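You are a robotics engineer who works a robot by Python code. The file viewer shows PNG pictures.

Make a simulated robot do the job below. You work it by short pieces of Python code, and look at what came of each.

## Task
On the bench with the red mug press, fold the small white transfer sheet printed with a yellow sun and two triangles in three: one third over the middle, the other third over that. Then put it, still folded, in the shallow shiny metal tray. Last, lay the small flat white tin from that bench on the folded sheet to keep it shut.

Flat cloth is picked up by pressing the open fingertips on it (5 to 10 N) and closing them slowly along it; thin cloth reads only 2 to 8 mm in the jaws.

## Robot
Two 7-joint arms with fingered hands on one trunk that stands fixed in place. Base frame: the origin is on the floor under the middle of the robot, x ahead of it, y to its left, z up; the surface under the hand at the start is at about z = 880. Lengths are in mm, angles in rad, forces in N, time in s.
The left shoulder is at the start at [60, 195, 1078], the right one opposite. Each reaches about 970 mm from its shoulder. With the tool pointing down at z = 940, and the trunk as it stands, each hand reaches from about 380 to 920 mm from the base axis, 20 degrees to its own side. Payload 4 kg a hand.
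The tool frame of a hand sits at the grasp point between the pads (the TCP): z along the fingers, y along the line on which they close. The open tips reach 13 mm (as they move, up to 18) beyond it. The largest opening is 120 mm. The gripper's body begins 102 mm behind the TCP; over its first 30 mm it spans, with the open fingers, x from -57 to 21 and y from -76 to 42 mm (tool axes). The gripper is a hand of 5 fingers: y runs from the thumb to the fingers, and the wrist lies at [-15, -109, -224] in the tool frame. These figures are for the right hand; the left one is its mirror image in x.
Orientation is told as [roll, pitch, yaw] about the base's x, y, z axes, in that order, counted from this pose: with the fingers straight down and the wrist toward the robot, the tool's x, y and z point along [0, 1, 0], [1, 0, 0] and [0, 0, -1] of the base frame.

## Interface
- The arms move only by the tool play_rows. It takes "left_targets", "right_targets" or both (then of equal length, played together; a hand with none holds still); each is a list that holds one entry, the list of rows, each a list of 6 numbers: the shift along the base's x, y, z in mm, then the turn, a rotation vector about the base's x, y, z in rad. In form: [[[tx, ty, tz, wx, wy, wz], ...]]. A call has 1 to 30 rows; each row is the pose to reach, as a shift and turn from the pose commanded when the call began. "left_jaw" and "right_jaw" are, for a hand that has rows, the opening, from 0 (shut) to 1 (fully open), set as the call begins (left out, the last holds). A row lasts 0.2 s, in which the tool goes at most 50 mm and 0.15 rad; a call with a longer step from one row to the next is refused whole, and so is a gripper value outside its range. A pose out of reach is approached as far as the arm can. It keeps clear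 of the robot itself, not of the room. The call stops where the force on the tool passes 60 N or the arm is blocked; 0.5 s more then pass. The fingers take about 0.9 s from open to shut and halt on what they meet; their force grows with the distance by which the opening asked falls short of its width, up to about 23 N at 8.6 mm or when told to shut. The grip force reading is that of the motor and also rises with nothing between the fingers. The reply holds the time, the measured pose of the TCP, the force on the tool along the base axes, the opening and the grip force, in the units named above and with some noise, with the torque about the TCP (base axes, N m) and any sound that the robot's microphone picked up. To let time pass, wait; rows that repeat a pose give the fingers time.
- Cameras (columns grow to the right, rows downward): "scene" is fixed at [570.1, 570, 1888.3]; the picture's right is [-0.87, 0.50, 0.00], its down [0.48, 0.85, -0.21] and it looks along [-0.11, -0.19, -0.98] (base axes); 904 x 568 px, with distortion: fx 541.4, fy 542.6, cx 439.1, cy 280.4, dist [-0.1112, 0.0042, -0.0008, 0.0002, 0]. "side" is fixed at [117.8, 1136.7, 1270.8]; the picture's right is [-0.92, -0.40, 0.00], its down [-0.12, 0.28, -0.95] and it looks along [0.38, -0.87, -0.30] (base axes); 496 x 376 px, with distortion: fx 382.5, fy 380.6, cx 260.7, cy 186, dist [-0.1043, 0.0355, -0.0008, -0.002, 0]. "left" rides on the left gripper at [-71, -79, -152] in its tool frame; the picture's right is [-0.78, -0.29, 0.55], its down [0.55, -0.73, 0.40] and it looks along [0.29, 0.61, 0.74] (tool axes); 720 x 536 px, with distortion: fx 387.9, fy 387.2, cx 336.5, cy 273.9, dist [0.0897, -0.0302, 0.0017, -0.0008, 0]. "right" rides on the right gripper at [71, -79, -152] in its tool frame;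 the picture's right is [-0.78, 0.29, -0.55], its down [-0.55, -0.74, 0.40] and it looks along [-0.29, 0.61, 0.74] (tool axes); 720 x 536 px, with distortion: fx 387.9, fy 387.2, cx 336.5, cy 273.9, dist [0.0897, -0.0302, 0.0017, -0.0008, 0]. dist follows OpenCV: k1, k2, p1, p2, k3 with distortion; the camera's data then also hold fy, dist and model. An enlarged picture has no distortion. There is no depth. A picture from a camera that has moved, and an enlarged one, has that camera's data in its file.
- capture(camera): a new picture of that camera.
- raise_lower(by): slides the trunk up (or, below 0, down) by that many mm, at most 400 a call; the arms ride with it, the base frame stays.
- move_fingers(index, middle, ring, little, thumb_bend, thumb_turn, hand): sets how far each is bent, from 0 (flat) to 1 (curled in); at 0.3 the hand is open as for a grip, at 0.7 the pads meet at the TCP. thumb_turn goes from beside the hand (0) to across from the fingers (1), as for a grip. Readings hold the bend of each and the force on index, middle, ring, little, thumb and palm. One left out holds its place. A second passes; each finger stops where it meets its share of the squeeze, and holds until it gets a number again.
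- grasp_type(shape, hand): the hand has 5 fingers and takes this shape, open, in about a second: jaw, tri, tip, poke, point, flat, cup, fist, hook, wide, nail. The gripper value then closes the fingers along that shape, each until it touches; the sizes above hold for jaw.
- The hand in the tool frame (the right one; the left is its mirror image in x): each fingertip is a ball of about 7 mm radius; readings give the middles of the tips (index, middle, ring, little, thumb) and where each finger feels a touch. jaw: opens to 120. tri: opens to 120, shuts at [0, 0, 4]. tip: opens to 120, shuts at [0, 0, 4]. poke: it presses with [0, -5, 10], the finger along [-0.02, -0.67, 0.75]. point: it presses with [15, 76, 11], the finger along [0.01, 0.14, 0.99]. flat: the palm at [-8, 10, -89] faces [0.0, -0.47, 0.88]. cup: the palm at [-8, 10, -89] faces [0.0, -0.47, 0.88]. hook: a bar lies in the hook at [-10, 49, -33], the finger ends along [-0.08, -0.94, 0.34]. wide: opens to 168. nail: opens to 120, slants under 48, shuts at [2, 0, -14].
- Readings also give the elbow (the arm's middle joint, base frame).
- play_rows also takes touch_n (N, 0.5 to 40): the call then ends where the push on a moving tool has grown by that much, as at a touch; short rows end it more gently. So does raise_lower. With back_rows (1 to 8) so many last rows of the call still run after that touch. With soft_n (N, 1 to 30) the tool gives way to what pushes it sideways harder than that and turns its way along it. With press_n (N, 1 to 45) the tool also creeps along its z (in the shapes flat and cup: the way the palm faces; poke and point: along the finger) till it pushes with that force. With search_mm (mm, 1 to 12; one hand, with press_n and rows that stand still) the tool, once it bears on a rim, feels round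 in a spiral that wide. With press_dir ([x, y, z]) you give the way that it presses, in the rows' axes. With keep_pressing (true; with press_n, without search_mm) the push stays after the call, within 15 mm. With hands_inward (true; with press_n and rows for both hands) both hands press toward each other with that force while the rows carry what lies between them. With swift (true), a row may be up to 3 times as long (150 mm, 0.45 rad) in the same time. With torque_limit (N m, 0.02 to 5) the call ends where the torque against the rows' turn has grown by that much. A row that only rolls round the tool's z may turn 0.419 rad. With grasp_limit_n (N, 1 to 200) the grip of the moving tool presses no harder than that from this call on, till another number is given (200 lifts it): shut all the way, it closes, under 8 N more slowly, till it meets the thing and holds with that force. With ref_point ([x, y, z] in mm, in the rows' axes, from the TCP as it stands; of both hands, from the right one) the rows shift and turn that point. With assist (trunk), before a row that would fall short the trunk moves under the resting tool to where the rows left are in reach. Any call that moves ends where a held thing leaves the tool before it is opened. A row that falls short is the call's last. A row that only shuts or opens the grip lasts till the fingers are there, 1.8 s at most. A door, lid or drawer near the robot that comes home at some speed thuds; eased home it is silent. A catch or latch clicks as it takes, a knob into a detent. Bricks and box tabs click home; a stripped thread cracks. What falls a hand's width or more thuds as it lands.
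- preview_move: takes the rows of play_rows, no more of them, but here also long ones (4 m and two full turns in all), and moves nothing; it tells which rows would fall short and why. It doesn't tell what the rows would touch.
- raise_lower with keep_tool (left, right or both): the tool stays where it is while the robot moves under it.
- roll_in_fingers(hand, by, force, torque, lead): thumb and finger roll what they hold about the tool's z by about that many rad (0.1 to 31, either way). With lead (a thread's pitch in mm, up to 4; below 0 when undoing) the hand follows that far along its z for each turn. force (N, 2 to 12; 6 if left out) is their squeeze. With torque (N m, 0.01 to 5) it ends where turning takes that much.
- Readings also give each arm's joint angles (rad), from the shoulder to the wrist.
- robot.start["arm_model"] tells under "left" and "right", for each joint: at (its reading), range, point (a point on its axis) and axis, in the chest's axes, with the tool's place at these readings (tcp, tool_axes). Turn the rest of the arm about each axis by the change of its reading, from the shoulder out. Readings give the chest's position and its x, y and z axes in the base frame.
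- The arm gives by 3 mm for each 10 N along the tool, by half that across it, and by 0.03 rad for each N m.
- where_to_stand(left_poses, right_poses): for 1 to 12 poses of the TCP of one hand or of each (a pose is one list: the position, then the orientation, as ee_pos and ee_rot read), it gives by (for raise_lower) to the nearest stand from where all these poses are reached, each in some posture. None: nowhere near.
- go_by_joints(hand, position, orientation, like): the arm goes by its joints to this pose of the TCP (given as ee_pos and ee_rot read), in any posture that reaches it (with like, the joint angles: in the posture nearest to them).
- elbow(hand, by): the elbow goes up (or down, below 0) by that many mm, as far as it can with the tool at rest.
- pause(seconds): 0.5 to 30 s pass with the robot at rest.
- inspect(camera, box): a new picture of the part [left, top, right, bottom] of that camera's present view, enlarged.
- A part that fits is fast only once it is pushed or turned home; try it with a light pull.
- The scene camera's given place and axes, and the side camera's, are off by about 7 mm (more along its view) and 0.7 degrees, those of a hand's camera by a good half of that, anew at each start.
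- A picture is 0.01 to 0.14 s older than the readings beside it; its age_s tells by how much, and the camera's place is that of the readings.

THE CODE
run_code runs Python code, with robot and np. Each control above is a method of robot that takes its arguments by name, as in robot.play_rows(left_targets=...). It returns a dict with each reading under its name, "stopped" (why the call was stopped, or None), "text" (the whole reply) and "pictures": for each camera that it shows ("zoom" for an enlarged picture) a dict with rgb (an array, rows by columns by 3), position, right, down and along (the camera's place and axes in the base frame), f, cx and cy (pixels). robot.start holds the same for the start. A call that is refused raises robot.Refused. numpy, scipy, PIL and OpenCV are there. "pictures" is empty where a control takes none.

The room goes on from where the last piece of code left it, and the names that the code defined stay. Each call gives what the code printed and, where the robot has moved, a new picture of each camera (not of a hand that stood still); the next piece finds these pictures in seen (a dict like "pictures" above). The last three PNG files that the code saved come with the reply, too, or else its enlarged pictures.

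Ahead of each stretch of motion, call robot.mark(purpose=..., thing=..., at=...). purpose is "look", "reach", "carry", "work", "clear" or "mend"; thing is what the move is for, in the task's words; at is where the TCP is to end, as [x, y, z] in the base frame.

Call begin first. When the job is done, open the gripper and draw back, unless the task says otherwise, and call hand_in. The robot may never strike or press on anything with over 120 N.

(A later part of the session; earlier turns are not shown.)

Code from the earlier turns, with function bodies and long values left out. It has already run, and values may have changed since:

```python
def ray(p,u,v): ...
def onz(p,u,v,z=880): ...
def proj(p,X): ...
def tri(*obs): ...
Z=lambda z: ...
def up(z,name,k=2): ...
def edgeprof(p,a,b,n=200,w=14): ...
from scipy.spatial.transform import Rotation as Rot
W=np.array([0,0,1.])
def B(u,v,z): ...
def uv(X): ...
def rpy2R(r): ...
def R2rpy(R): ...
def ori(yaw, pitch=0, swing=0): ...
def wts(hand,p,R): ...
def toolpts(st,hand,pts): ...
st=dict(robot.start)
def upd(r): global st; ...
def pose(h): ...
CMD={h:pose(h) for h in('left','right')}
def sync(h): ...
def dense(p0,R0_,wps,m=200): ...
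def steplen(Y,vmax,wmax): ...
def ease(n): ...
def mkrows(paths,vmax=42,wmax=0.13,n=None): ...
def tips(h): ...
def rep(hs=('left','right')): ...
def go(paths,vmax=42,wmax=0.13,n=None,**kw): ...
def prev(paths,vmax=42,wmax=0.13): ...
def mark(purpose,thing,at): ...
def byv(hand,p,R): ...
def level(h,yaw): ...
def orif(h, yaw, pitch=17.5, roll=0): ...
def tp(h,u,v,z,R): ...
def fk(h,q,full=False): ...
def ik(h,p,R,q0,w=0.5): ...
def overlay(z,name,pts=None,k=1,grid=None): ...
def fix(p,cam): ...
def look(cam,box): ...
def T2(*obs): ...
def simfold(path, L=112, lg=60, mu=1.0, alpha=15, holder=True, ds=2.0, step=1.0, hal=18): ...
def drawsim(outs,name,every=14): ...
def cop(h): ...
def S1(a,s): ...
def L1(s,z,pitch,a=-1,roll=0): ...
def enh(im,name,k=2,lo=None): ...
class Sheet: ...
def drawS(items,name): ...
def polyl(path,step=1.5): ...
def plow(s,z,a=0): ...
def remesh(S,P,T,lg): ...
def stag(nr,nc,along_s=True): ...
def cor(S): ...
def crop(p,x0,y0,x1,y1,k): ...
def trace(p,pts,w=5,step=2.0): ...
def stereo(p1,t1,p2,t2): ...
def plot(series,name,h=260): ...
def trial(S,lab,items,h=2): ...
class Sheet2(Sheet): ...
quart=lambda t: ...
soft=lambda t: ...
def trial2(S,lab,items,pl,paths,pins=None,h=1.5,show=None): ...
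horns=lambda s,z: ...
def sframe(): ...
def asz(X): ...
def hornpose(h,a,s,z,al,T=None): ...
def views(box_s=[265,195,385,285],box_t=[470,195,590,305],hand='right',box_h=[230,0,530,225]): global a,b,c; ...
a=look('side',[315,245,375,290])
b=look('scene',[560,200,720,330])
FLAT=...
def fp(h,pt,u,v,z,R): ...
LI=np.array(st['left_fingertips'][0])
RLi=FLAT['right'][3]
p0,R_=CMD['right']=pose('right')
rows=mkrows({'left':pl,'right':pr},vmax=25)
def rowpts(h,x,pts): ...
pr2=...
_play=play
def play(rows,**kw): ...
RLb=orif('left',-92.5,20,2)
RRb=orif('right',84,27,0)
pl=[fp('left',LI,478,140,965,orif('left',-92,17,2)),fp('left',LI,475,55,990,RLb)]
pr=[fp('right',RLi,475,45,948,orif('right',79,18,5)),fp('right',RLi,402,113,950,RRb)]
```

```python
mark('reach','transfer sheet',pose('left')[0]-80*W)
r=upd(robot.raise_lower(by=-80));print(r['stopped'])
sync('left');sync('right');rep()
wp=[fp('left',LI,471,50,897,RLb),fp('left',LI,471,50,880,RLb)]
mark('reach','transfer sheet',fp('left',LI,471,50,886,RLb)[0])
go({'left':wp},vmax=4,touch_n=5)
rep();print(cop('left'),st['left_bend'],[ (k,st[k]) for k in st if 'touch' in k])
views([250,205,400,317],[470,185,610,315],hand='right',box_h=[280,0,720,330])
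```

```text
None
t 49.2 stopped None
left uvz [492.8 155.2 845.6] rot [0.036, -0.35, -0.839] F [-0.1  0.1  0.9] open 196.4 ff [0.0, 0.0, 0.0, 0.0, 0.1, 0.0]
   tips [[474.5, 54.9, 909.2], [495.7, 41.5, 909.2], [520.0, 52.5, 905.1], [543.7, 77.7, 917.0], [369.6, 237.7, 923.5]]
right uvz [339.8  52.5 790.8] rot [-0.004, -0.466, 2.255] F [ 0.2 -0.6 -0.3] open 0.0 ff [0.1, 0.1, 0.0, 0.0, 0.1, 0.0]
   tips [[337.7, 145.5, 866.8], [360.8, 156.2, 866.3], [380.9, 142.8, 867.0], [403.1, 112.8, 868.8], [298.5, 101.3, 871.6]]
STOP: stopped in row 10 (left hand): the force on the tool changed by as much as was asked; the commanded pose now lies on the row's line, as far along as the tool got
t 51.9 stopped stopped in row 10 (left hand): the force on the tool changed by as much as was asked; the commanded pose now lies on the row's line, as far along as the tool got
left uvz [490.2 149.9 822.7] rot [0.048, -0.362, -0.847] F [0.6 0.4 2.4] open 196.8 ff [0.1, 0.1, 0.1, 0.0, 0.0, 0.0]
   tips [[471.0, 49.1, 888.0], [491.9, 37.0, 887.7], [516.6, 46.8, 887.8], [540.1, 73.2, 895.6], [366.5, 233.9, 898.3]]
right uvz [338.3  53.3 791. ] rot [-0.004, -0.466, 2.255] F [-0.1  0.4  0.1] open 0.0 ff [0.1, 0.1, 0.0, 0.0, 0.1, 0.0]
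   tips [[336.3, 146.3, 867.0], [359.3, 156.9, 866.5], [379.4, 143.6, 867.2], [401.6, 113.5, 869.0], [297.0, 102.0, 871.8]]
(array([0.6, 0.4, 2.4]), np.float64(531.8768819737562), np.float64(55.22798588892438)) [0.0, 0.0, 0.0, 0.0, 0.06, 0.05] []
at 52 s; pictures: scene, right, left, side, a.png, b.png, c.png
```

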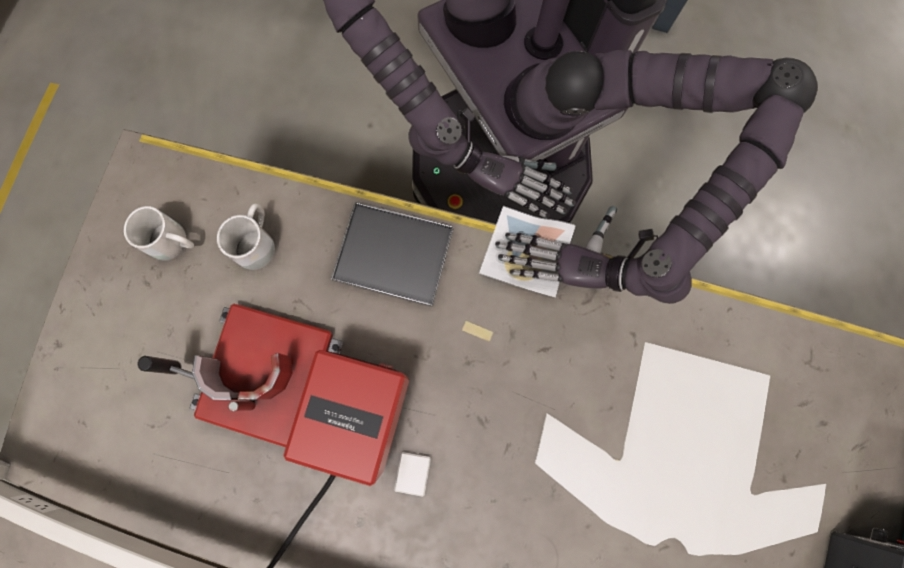

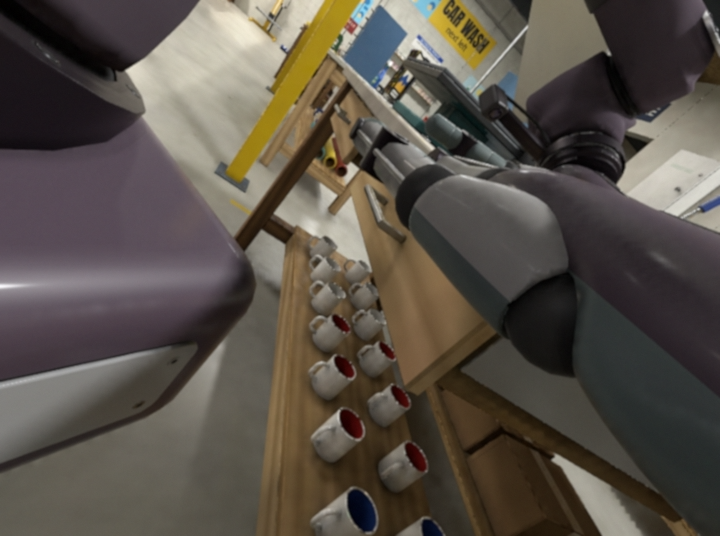

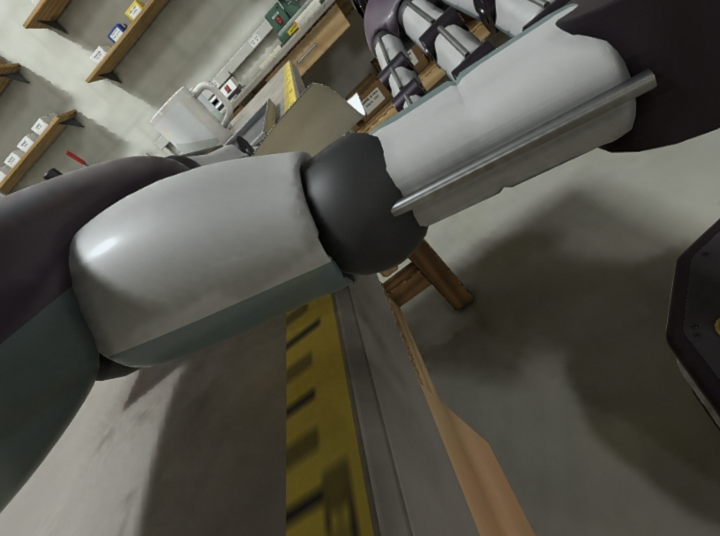

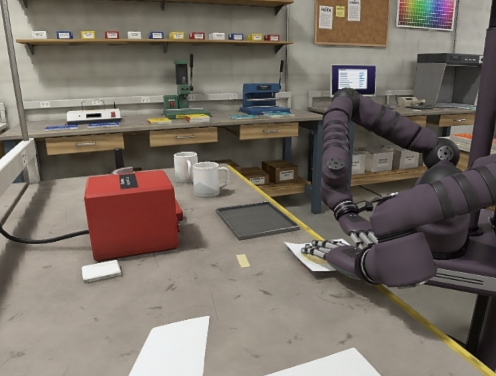

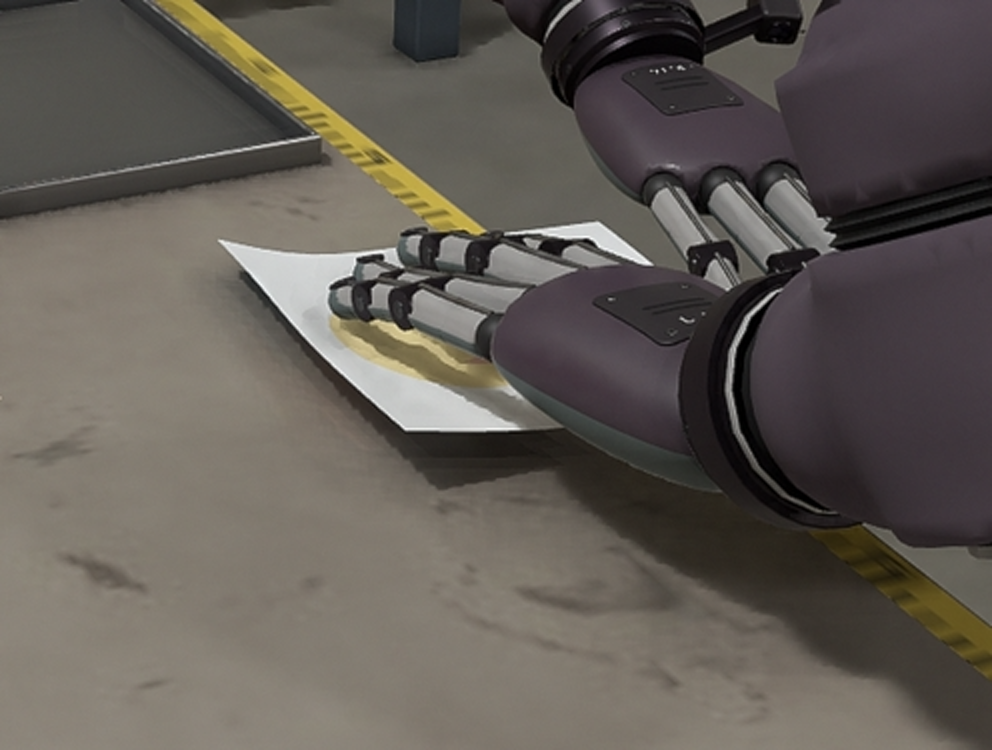

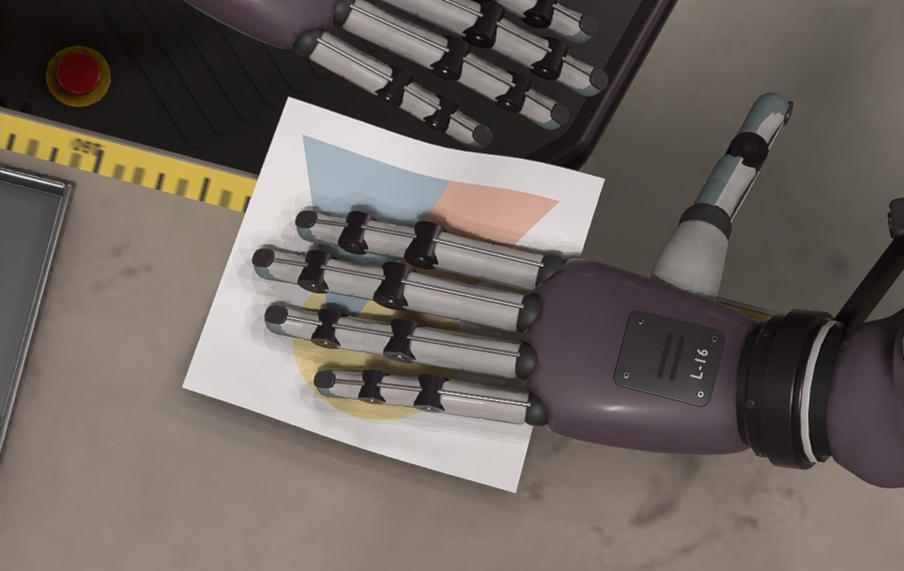

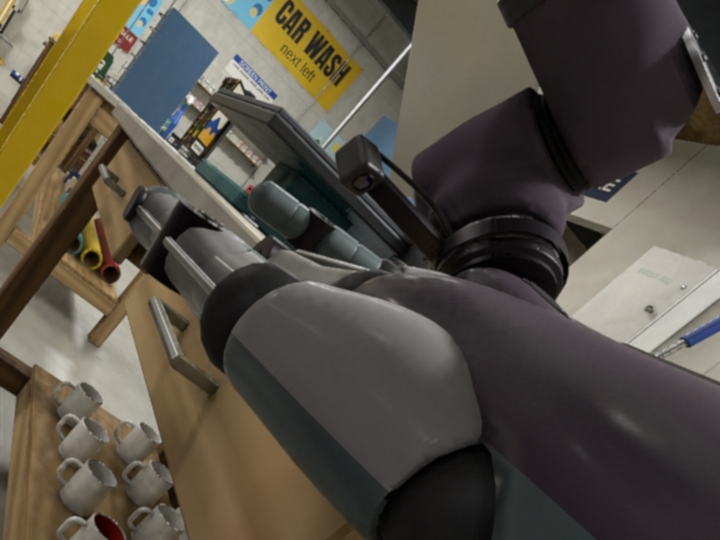

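```python
RRb=orif('right',93,27,0)
def R1(t,z,R=None,v=114): return fp('right',RLi,418+t,v,880.5+z,RRb if R is None else R)
pr=[R1(-15,-25,orif('right',87,27,0)),R1(-3,-28),R1(10,-26),R1(12,-5),R1(17,14),R1(28,27),R1(42,31)]
prev({'right':pr},vmax=11)
rows=mkrows({'right':pr},vmax=11)
for y in rows['right']: print(*rowpts('right',y,[RLi,[-48,28,-80],[-15,-65,-165],[-15,-109,-224]]))
rows['left']=np.tile(np.r_[0,0,-3.5,0,0,0],(len(rows['right']),1))
mark('work','transfer sheet',pr[-1][0])
play(rows)
rep();print(cop('left'))
views([260,195,390,292],[470,185,610,315],hand='left',box_h=[220,0,480,200])
```

```text
13 every row is in reach
right fingertips at the last pose, as now bent (base frame): [[178.0, 372.0, 909.0], [184.0, 398.0, 908.0], [208.0, 407.0, 908.0], [245.0, 406.0, 911.0], [192.0, 314.0, 914.0]]
[402.8 113.1 865.2] [386.6  36.9 871.3] [342.4 -80.9 905.2] [ 336.2 -146.4  938.1]
[402.8 113.6 858.2] [388.3  37.1 864. ] [346.9 -81.8 897.6] [ 342.3 -147.6  930.3]
[405.8 114.4 853.3] [397.4  36.9 859.1] [365.6 -84.9 892.7] [ 366.2 -150.8  925.2]
[413.5 114.  852.5] [408.4  36.3 858.3] [381.7 -86.7 891.8] [ 385.1 -152.6  924.4]
[424.3 114.  853.4] [419.3  36.3 859.2] [392.7 -86.8 892.7] [ 396.1 -152.7  925.3]
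[429.  114.  861.5] [424.   36.3 867.3] [397.4 -86.8 900.8] [ 400.8 -152.7  933.4]
[429.7 114.  872.4] [424.6  36.3 878.2] [398.  -86.8 911.7] [ 401.5 -152.7  944.3]
[431.4 114.  883.2] [426.4  36.3 889. ] [399.8 -86.8 922.5] [ 403.2 -152.7  955.1]
[434.7 114.  893.7] [429.6  36.3 899.5] [403.  -86.8 933. ] [ 406.5 -152.7  965.6]
[440.4 114.  902.9] [435.4  36.3 908.7] [408.8 -86.8 942.2] [ 412.3 -152.7  974.8]
[449.4 114.  909.1] [444.3  36.3 914.9] [417.7 -86.8 948.4] [ 421.2 -152.7  981. ]
[456.4 114.  911.1] [451.3  36.3 916.9] [424.7 -86.8 950.4] [ 428.2 -152.7  983. ]
[460.  114.  911.5] [455.   36.3 917.3] [428.4 -86.8 950.8] [ 431.8 -152.7  983.4]
t 54.8 stopped None
left uvz [489.5 150.5 820. ] rot [0.038, -0.37, -0.843] F [1.1 0.2 6.7] open 197.5 ff [0.0, 0.1, 0.1, 0.0, 0.0, 0.0]
   tips [[471.4, 51.6, 887.3], [493.0, 37.0, 886.7], [516.2, 47.6, 885.9], [540.1, 74.3, 893.0], [366.5, 235.0, 896.1]]
right uvz [405.2  46.4 833.5] rot [-0.005, -0.474, 2.409] F [-1.5  0.5  0.7] open 0.0 ff [0.0, 0.0, 0.0, 0.0, 0.0, 0.1]
   tips [[388.9, 137.3, 910.2], [410.0, 151.4, 909.8], [432.0, 141.3, 910.5], [458.1, 112.8, 911.9], [356.9, 87.6, 914.7]]
(array([1.1, 0.2, 6.7]), np.float64(486.2931641708213), np.float64(38.390621302152084))
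at 55 s; pictures: scene, right, side, a.png, b.png, c.png
```

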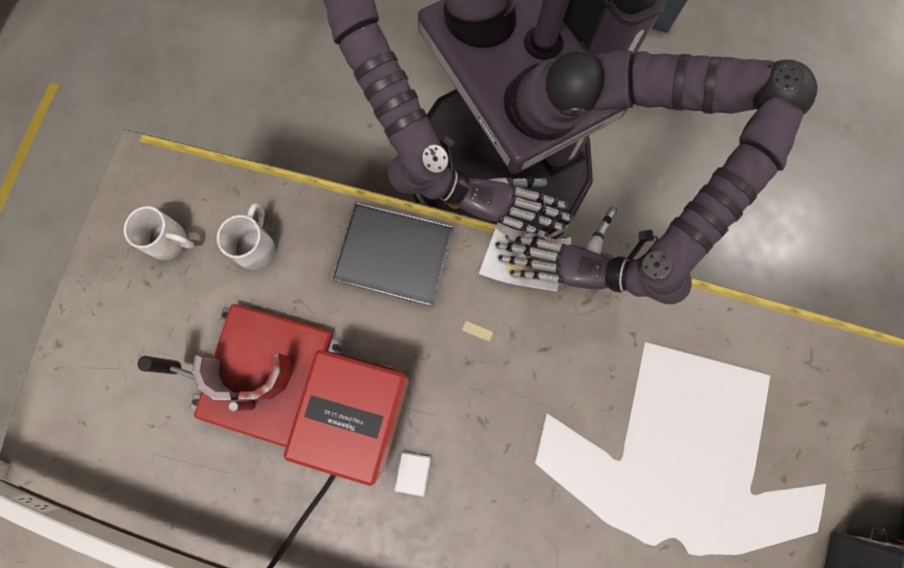

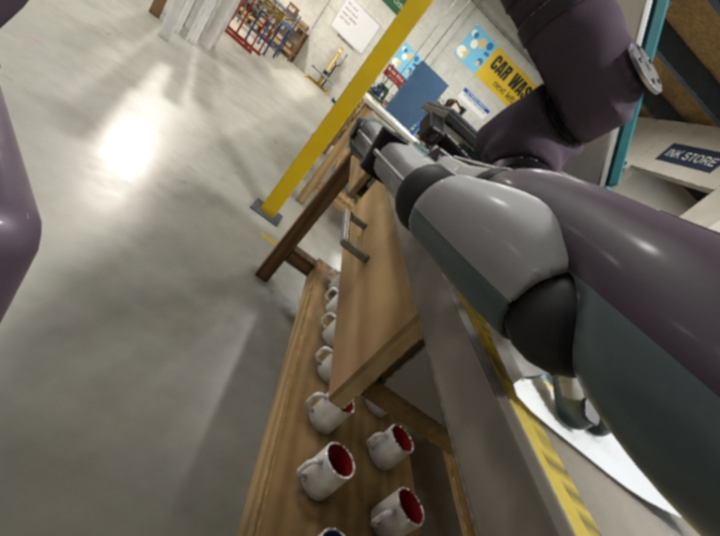

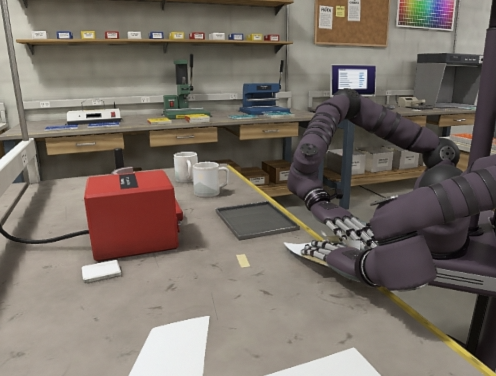

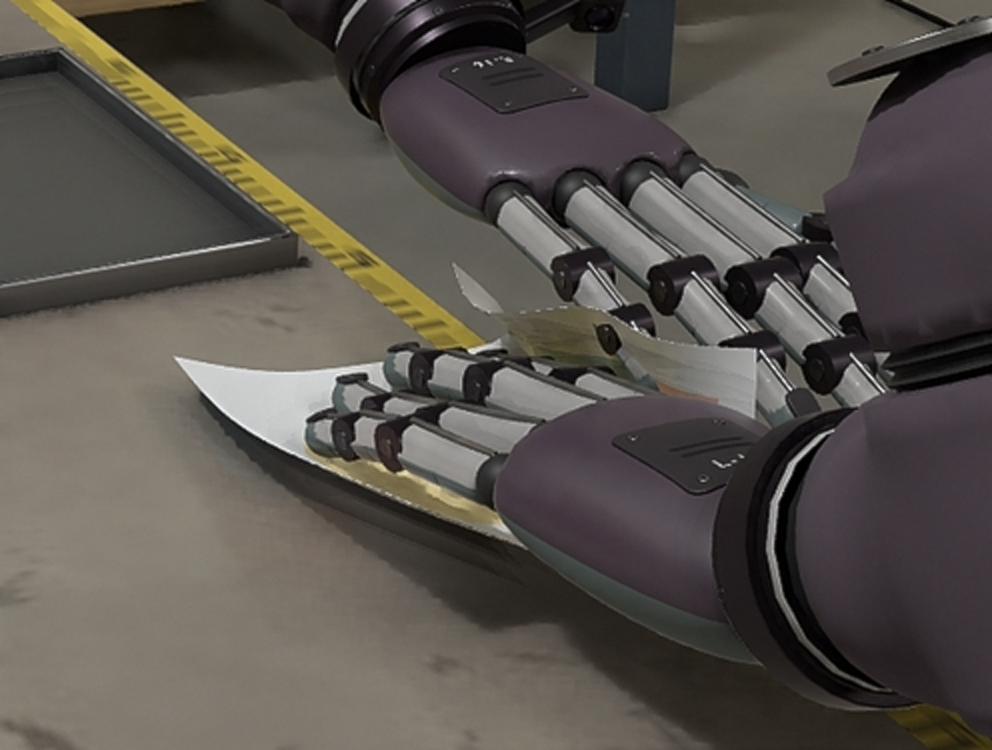

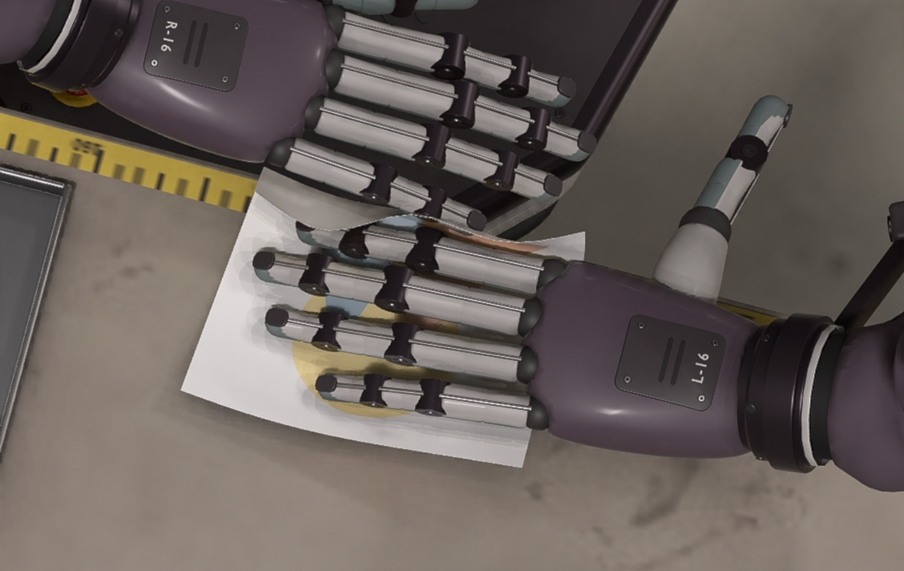

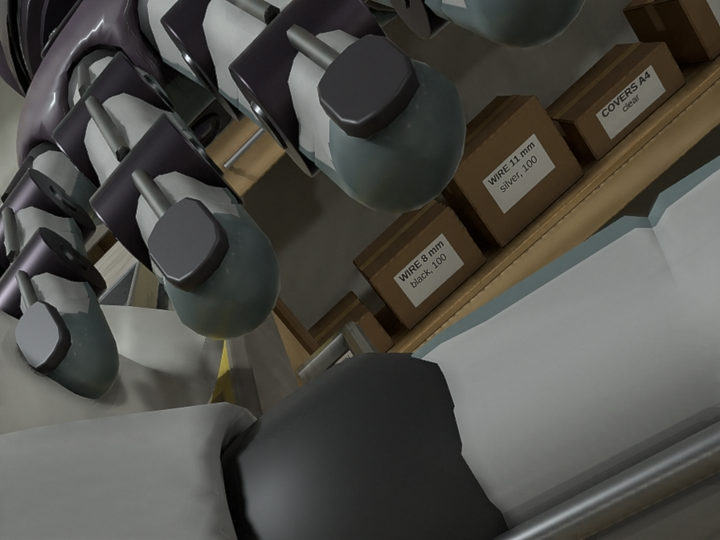

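```python
a2=look('side',[305,222,367,268]);overlay(a2,'a.png',k=2)
b2=look('scene',[490,205,580,265]);overlay(b2,'b.png')
c2=look('right',[470,330,720,520]);overlay(c2,'c.png',pts=[])
print('nearR',T2((b,265,167),(a,453/2,262/2)),'nearL',T2((b,585,232),(a,756/2,349/2)),'farR',T2((b,181,390),(a,174/2,356/2)))
```

```text
nearR (array([462.4,  19.8, 912.3]), [4.9, 4.9]) nearL (array([459.5, 158. , 943.1]), [1.3, 1.3]) farR (array([558.2,  11.5, 891.9]), [0.6, 0.6])
at 55 s; pictures: a.png, b.png, c.png
```

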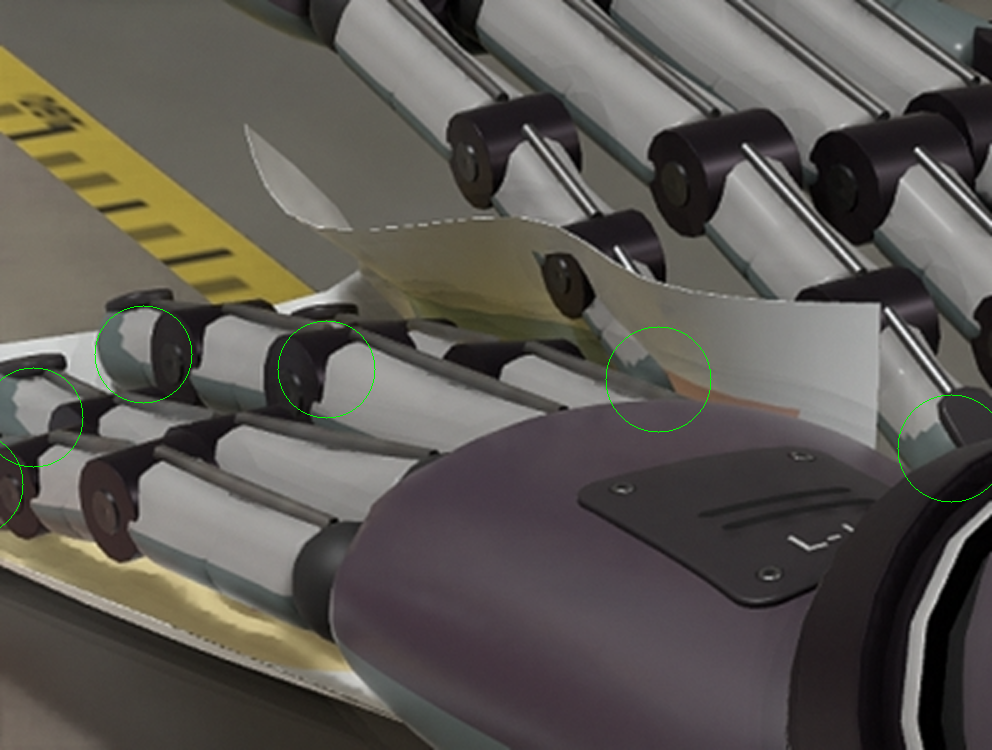

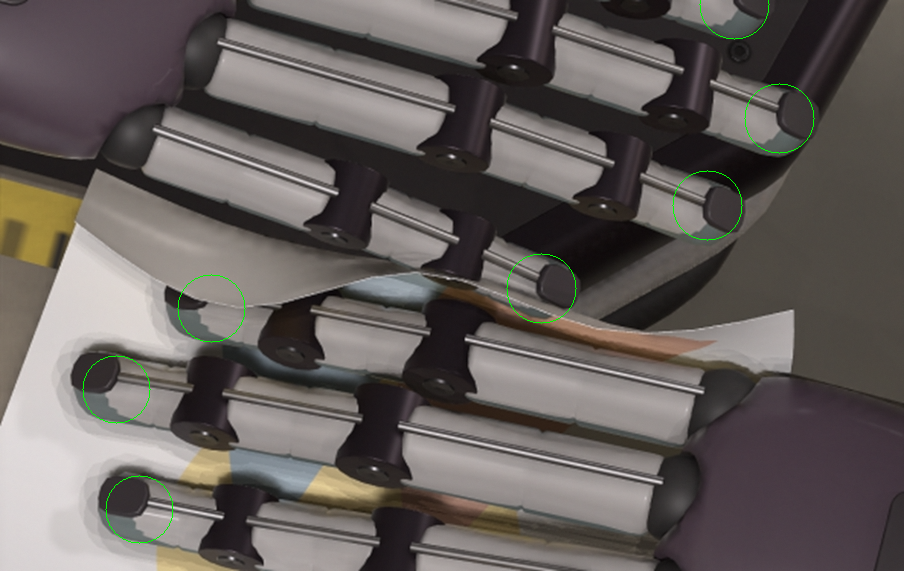

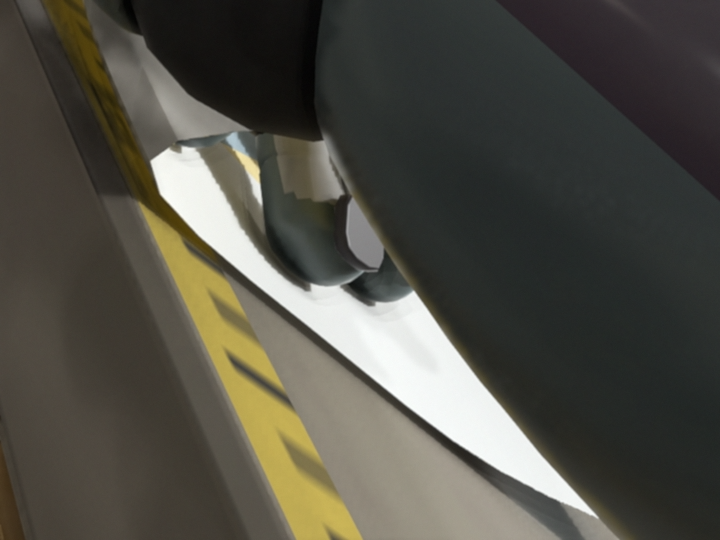

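```python
p0,R_=CMD['left']
pl=[(p0+B(1,0,9),R_),(p0+B(14,0,22),R_),(p0+B(40,0,32),R_),(p0+B(56,0,30),R_)]
mark('work','transfer sheet',pl[-1][0])
go({'left':pl},vmax=11)
if st['stopped']: go({'left':[w for w in pl[1:] if uv(w[0])[0]>uv(CMD['left'][0])[0]+3]},vmax=11)
rep()
views([265,205,385,295],[470,195,590,305],hand='right',box_h=[420,280,720,536])
```

```text
STOP: stopped in row 7 (left hand): the held thing left the tool; the commanded pose is now the measured one
t 58.2 stopped None
left uvz [546.7 147.6 849.5] rot [0.044, -0.365, -0.847] F [-0.1  0.1 -0.1] open 196.7 ff [0.0, 0.1, 0.0, 0.0, 0.0, 0.1]
   tips [[527.8, 48.2, 915.0], [550.1, 33.7, 914.6], [572.5, 45.1, 911.8], [596.8, 71.0, 922.5], [423.5, 232.0, 925.3]]
right uvz [406.8  45.2 833.7] rot [-0.002, -0.474, 2.405] F [-0.1  0.8  0.6] open 0.0 ff [0.1, 0.0, 0.0, 0.1, 0.0, 0.0]
   tips [[391.0, 136.2, 910.5], [412.1, 150.2, 910.0], [434.1, 140.0, 910.6], [460.5, 113.3, 912.2], [358.8, 86.5, 915.0]]
at 58 s; pictures: scene, left, side, a.png, b.png, c.png
```

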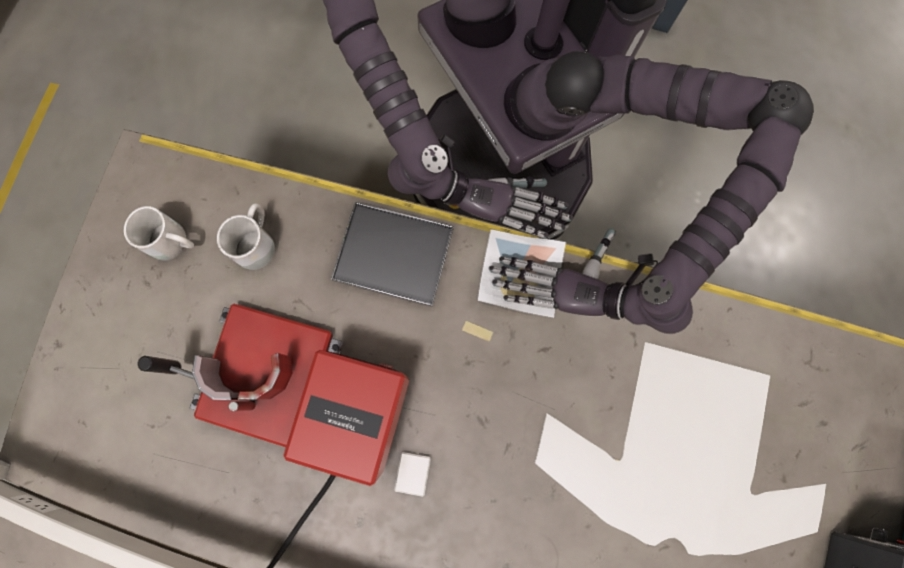

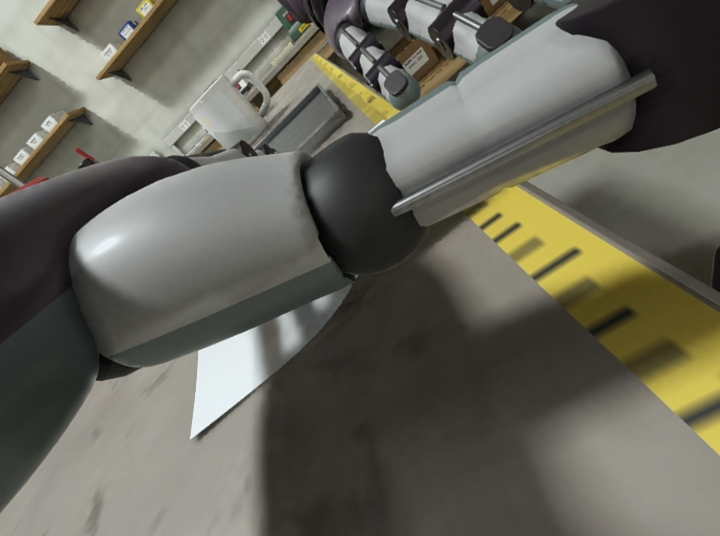

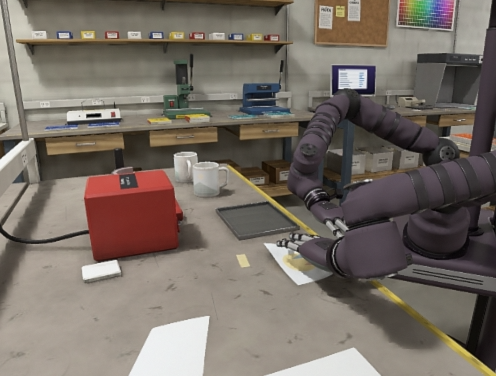

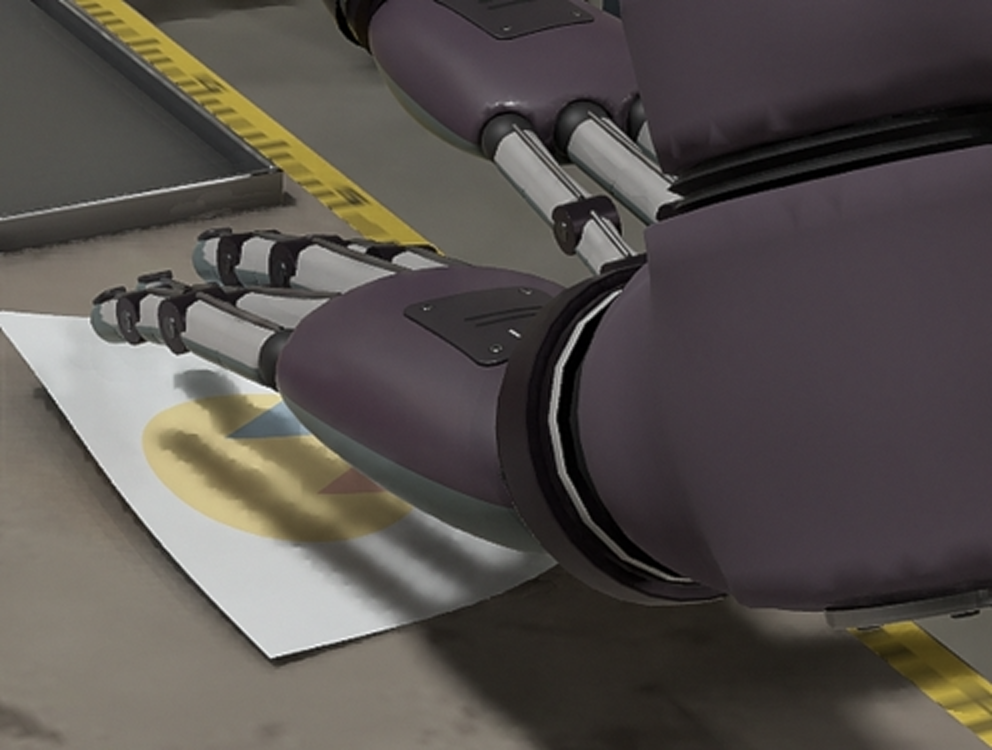

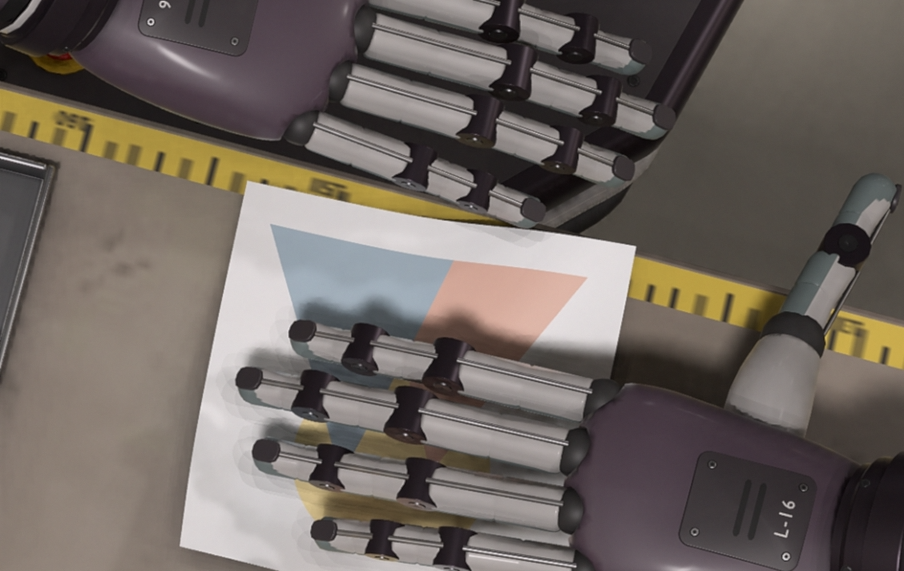

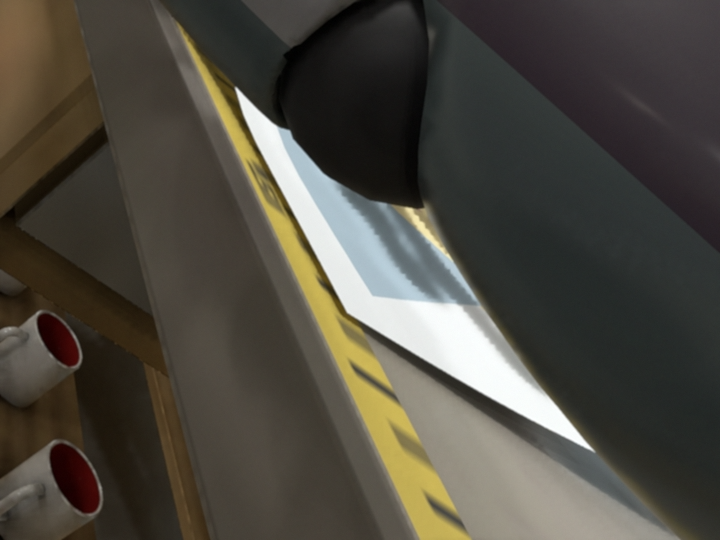

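```python
b=look('scene',[465,215,585,330]);overlay(b,'b.png')
a=look('side',[255,225,345,295]);overlay(a,'a.png',k=2)
d=look('left',[160,60,460,460]);overlay(d,'c.png',pts=[])
```

```text
at 58 s; pictures: b.png, a.png, c.png
```

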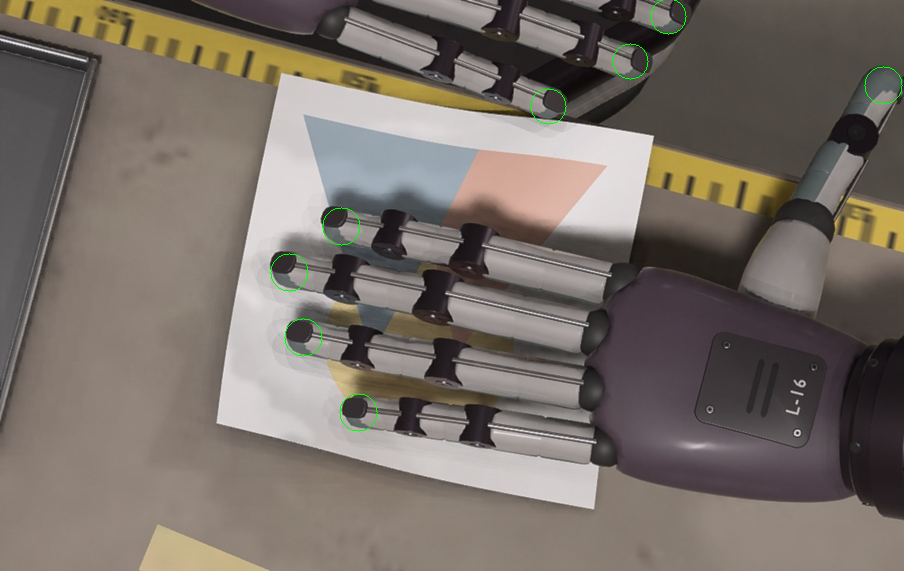

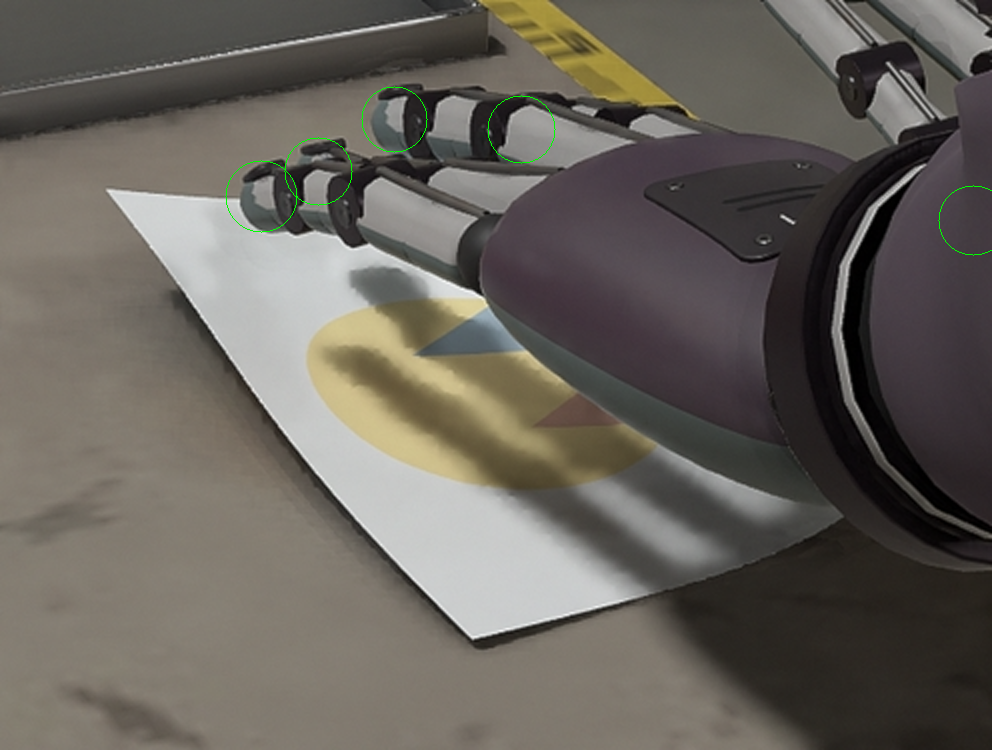

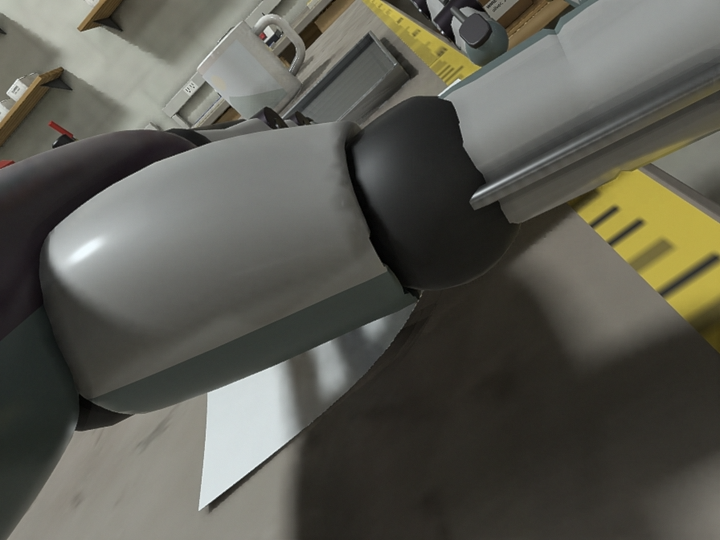

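```python
fR=T2((b,217,423),(a,106/2,189/2));fL=T2((b,594,509),(a,472/2,639/2));print(fR,fL)
nR=uv(onz(b,281,73,882));print(nR,[uv(onz(b,654,136,z)) for z in(890,906)],'blue',uv(onz(b,303,114,882)),uv(onz(b,387,338,881)))
print(T2((b,387,338),(a,413/2,356/2)))
```

```text
(array([610.6,  22.4, 903.9]), [0.4, 0.4]) (array([600. , 170. , 881.9]), [1.2, 1.2])
[464.2  12.3 882. ] [array([453.5, 158.6, 890. ]), array([459.1, 156. , 906. ])] blue [478.3  24.7 882. ] [557.   77.9 881. ]
(array([561.3,  76.5, 884.1]), [3.7, 3.7])
at 58 s; pictures: none, as the robot has not moved
```

```python
RLb=orif('left',-87,19,1)
pl=[fp('left',LI,553,75,912,RLb),fp('left',LI,557.5,79,895,RLb)]
pr=[R1(5,30,orif('right',90,27,0),v=120),R1(-18,10,orif('right',88,27,0),v=128),R1(-18,-24,orif('right',88,27,0),v=132)]
prev({'left':pl,'right':pr},vmax=18)
mark('reach','transfer sheet',pl[-1][0])
go({'left':pl,'right':pr},vmax=18)
go({'left':[fp('left',LI,557.5,79,881,RLb)]},vmax=4,touch_n=4)
rep();print(cop('left'))
b=look('scene',[465,215,585,330]);overlay(b,'b.png')
```

```text
9 every row is in reach
left fingertips at the last pose, as now bent (base frame): [[338.0, 448.0, 895.0], [364.0, 456.0, 894.0], [369.0, 481.0, 891.0], [364.0, 516.0, 902.0], [131.0, 484.0, 913.0]]
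right fingertips at the last pose, as now bent (base frame): [[120.0, 348.0, 855.0], [128.0, 373.0, 854.0], [152.0, 380.0, 854.0], [189.0, 375.0, 857.0], [128.0, 289.0, 860.0]]
STOP: stopped in row 5 (left hand): the force on the tool changed by as much as was asked; the commanded pose now lies on the row's line, as far along as the tool got
t 62.2 stopped stopped in row 5 (left hand): the force on the tool changed by as much as was asked; the commanded pose now lies on the row's line, as far along as the tool got
left uvz [565.  179.  825.8] rot [0.019, -0.342, -0.742] F [-0.1  0.4  2. ] open 196.8 ff [0.0, 0.0, 0.1, 0.1, 0.0, 0.0]
   tips [[557.3, 76.8, 889.3], [580.9, 64.5, 888.0], [602.3, 77.8, 885.9], [623.9, 106.0, 895.7], [436.1, 249.4, 906.3]]
right uvz [339.6  67.1 778.1] rot [-0.005, -0.474, 2.32] F [ 0.8 -0.8 -0.3] open 0.0 ff [0.0, 0.1, 0.0, 0.0, 0.0, 0.1]
   tips [[331.5, 159.1, 854.8], [353.8, 171.3, 854.4], [374.8, 159.3, 855.1], [398.7, 130.3, 856.8], [295.2, 112.4, 859.3]]
(array([-0.1,  0.4,  2. ]), np.float64(584.2752622266323), np.float64(132.05219138658782))
at 62 s; pictures: scene, right, left, side, b.png
```

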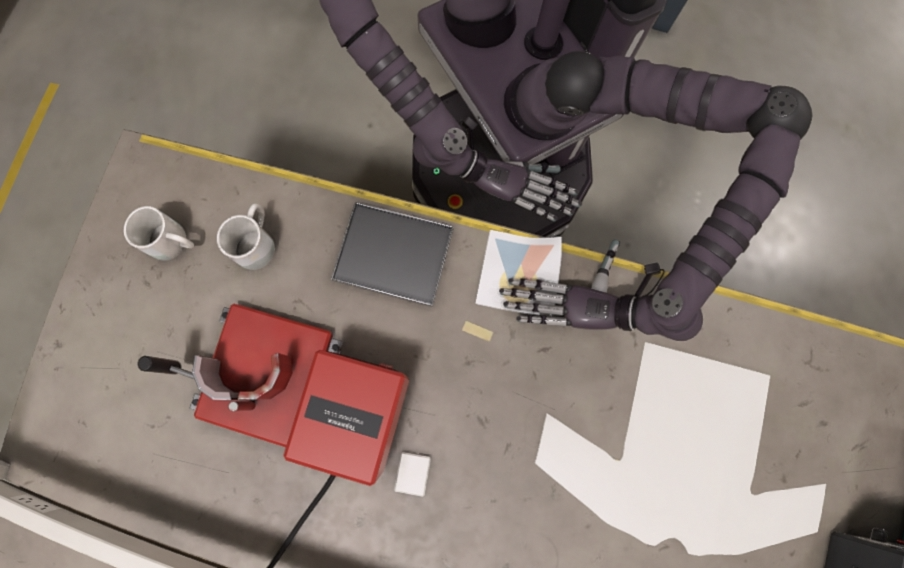

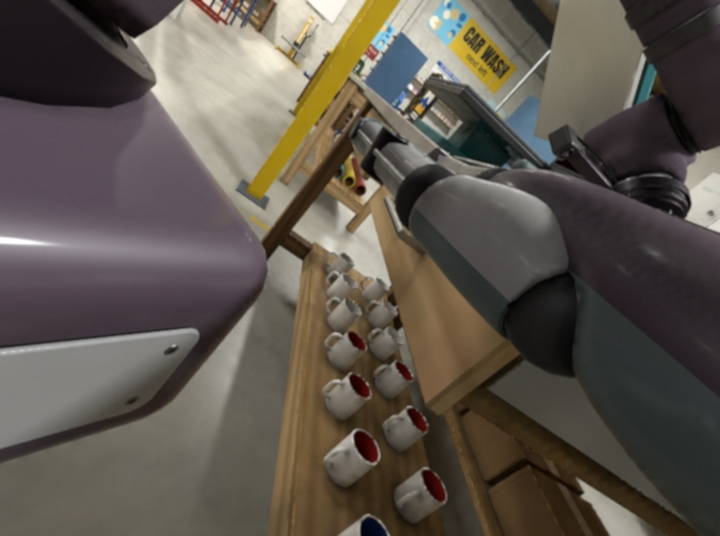

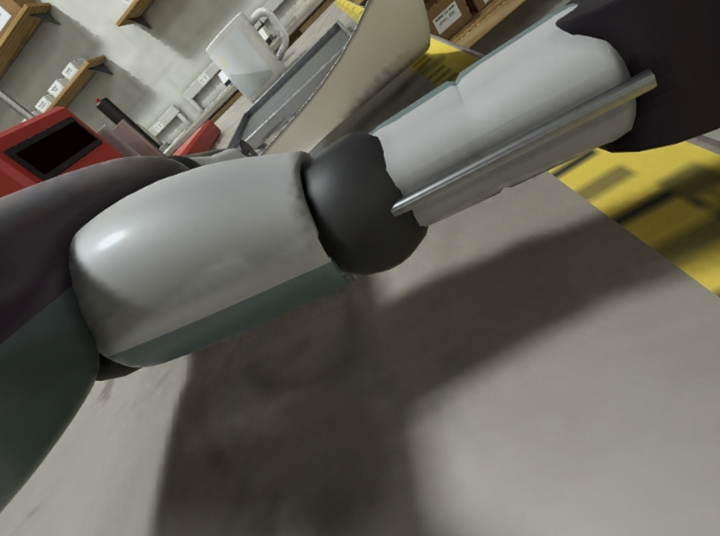

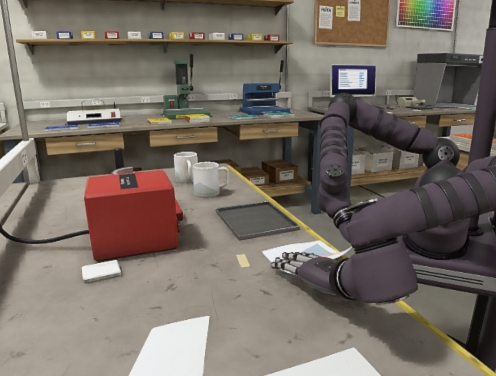

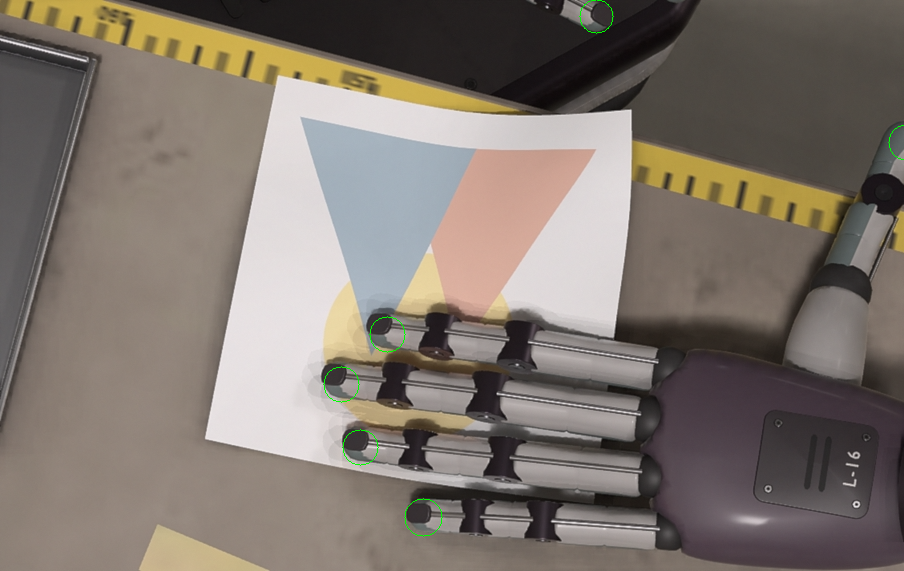

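```python
p0,R_=CMD['left'];cc=p0+R_@LI
Rn=Rot.from_euler('z',np.radians(-4)).as_matrix()@R_
tgt=(B(513,80,cc[2])-Rn@LI,Rn)
rows=np.r_[np.zeros((2,6)),mkrows({'left':[tgt]},vmax=12)['left']]
mark('work','transfer sheet',tgt[0])
r=play({'left':rows},press_n=6,press_dir=[0,0,-1],keep_pressing=True)
rep();print(cop('left'))
views([265,200,395,298],[470,185,610,315],hand='left',box_h=[200,0,560,270])
```

```text
t 64.1 stopped None
left uvz [527.9 181.6 823.4] rot [0.015, -0.348, -0.803] F [ 0.8 -0.9  3.5] open 197.0 ff [0.0, 0.0, 0.0, 0.0, 0.0, 0.0]
   tips [[514.9, 79.3, 888.1], [536.9, 66.7, 886.3], [559.0, 78.4, 886.5], [582.5, 105.4, 893.6], [404.0, 260.3, 904.0]]
right uvz [339.6  67.2 778.1] rot [-0.005, -0.474, 2.322] F [-0.4  0.3 -1.1] open 0.0 ff [0.1, 0.0, 0.0, 0.1, 0.1, 0.0]
   tips [[331.3, 159.2, 854.8], [353.5, 171.4, 854.4], [374.5, 159.4, 855.1], [398.6, 130.5, 856.8], [295.0, 112.4, 859.3]]
(array([ 0.8, -0.9,  3.5]), np.float64(564.7480033878936), np.float64(45.501311216809825))
at 64 s; pictures: scene, left, side, a.png, b.png, c.png
```

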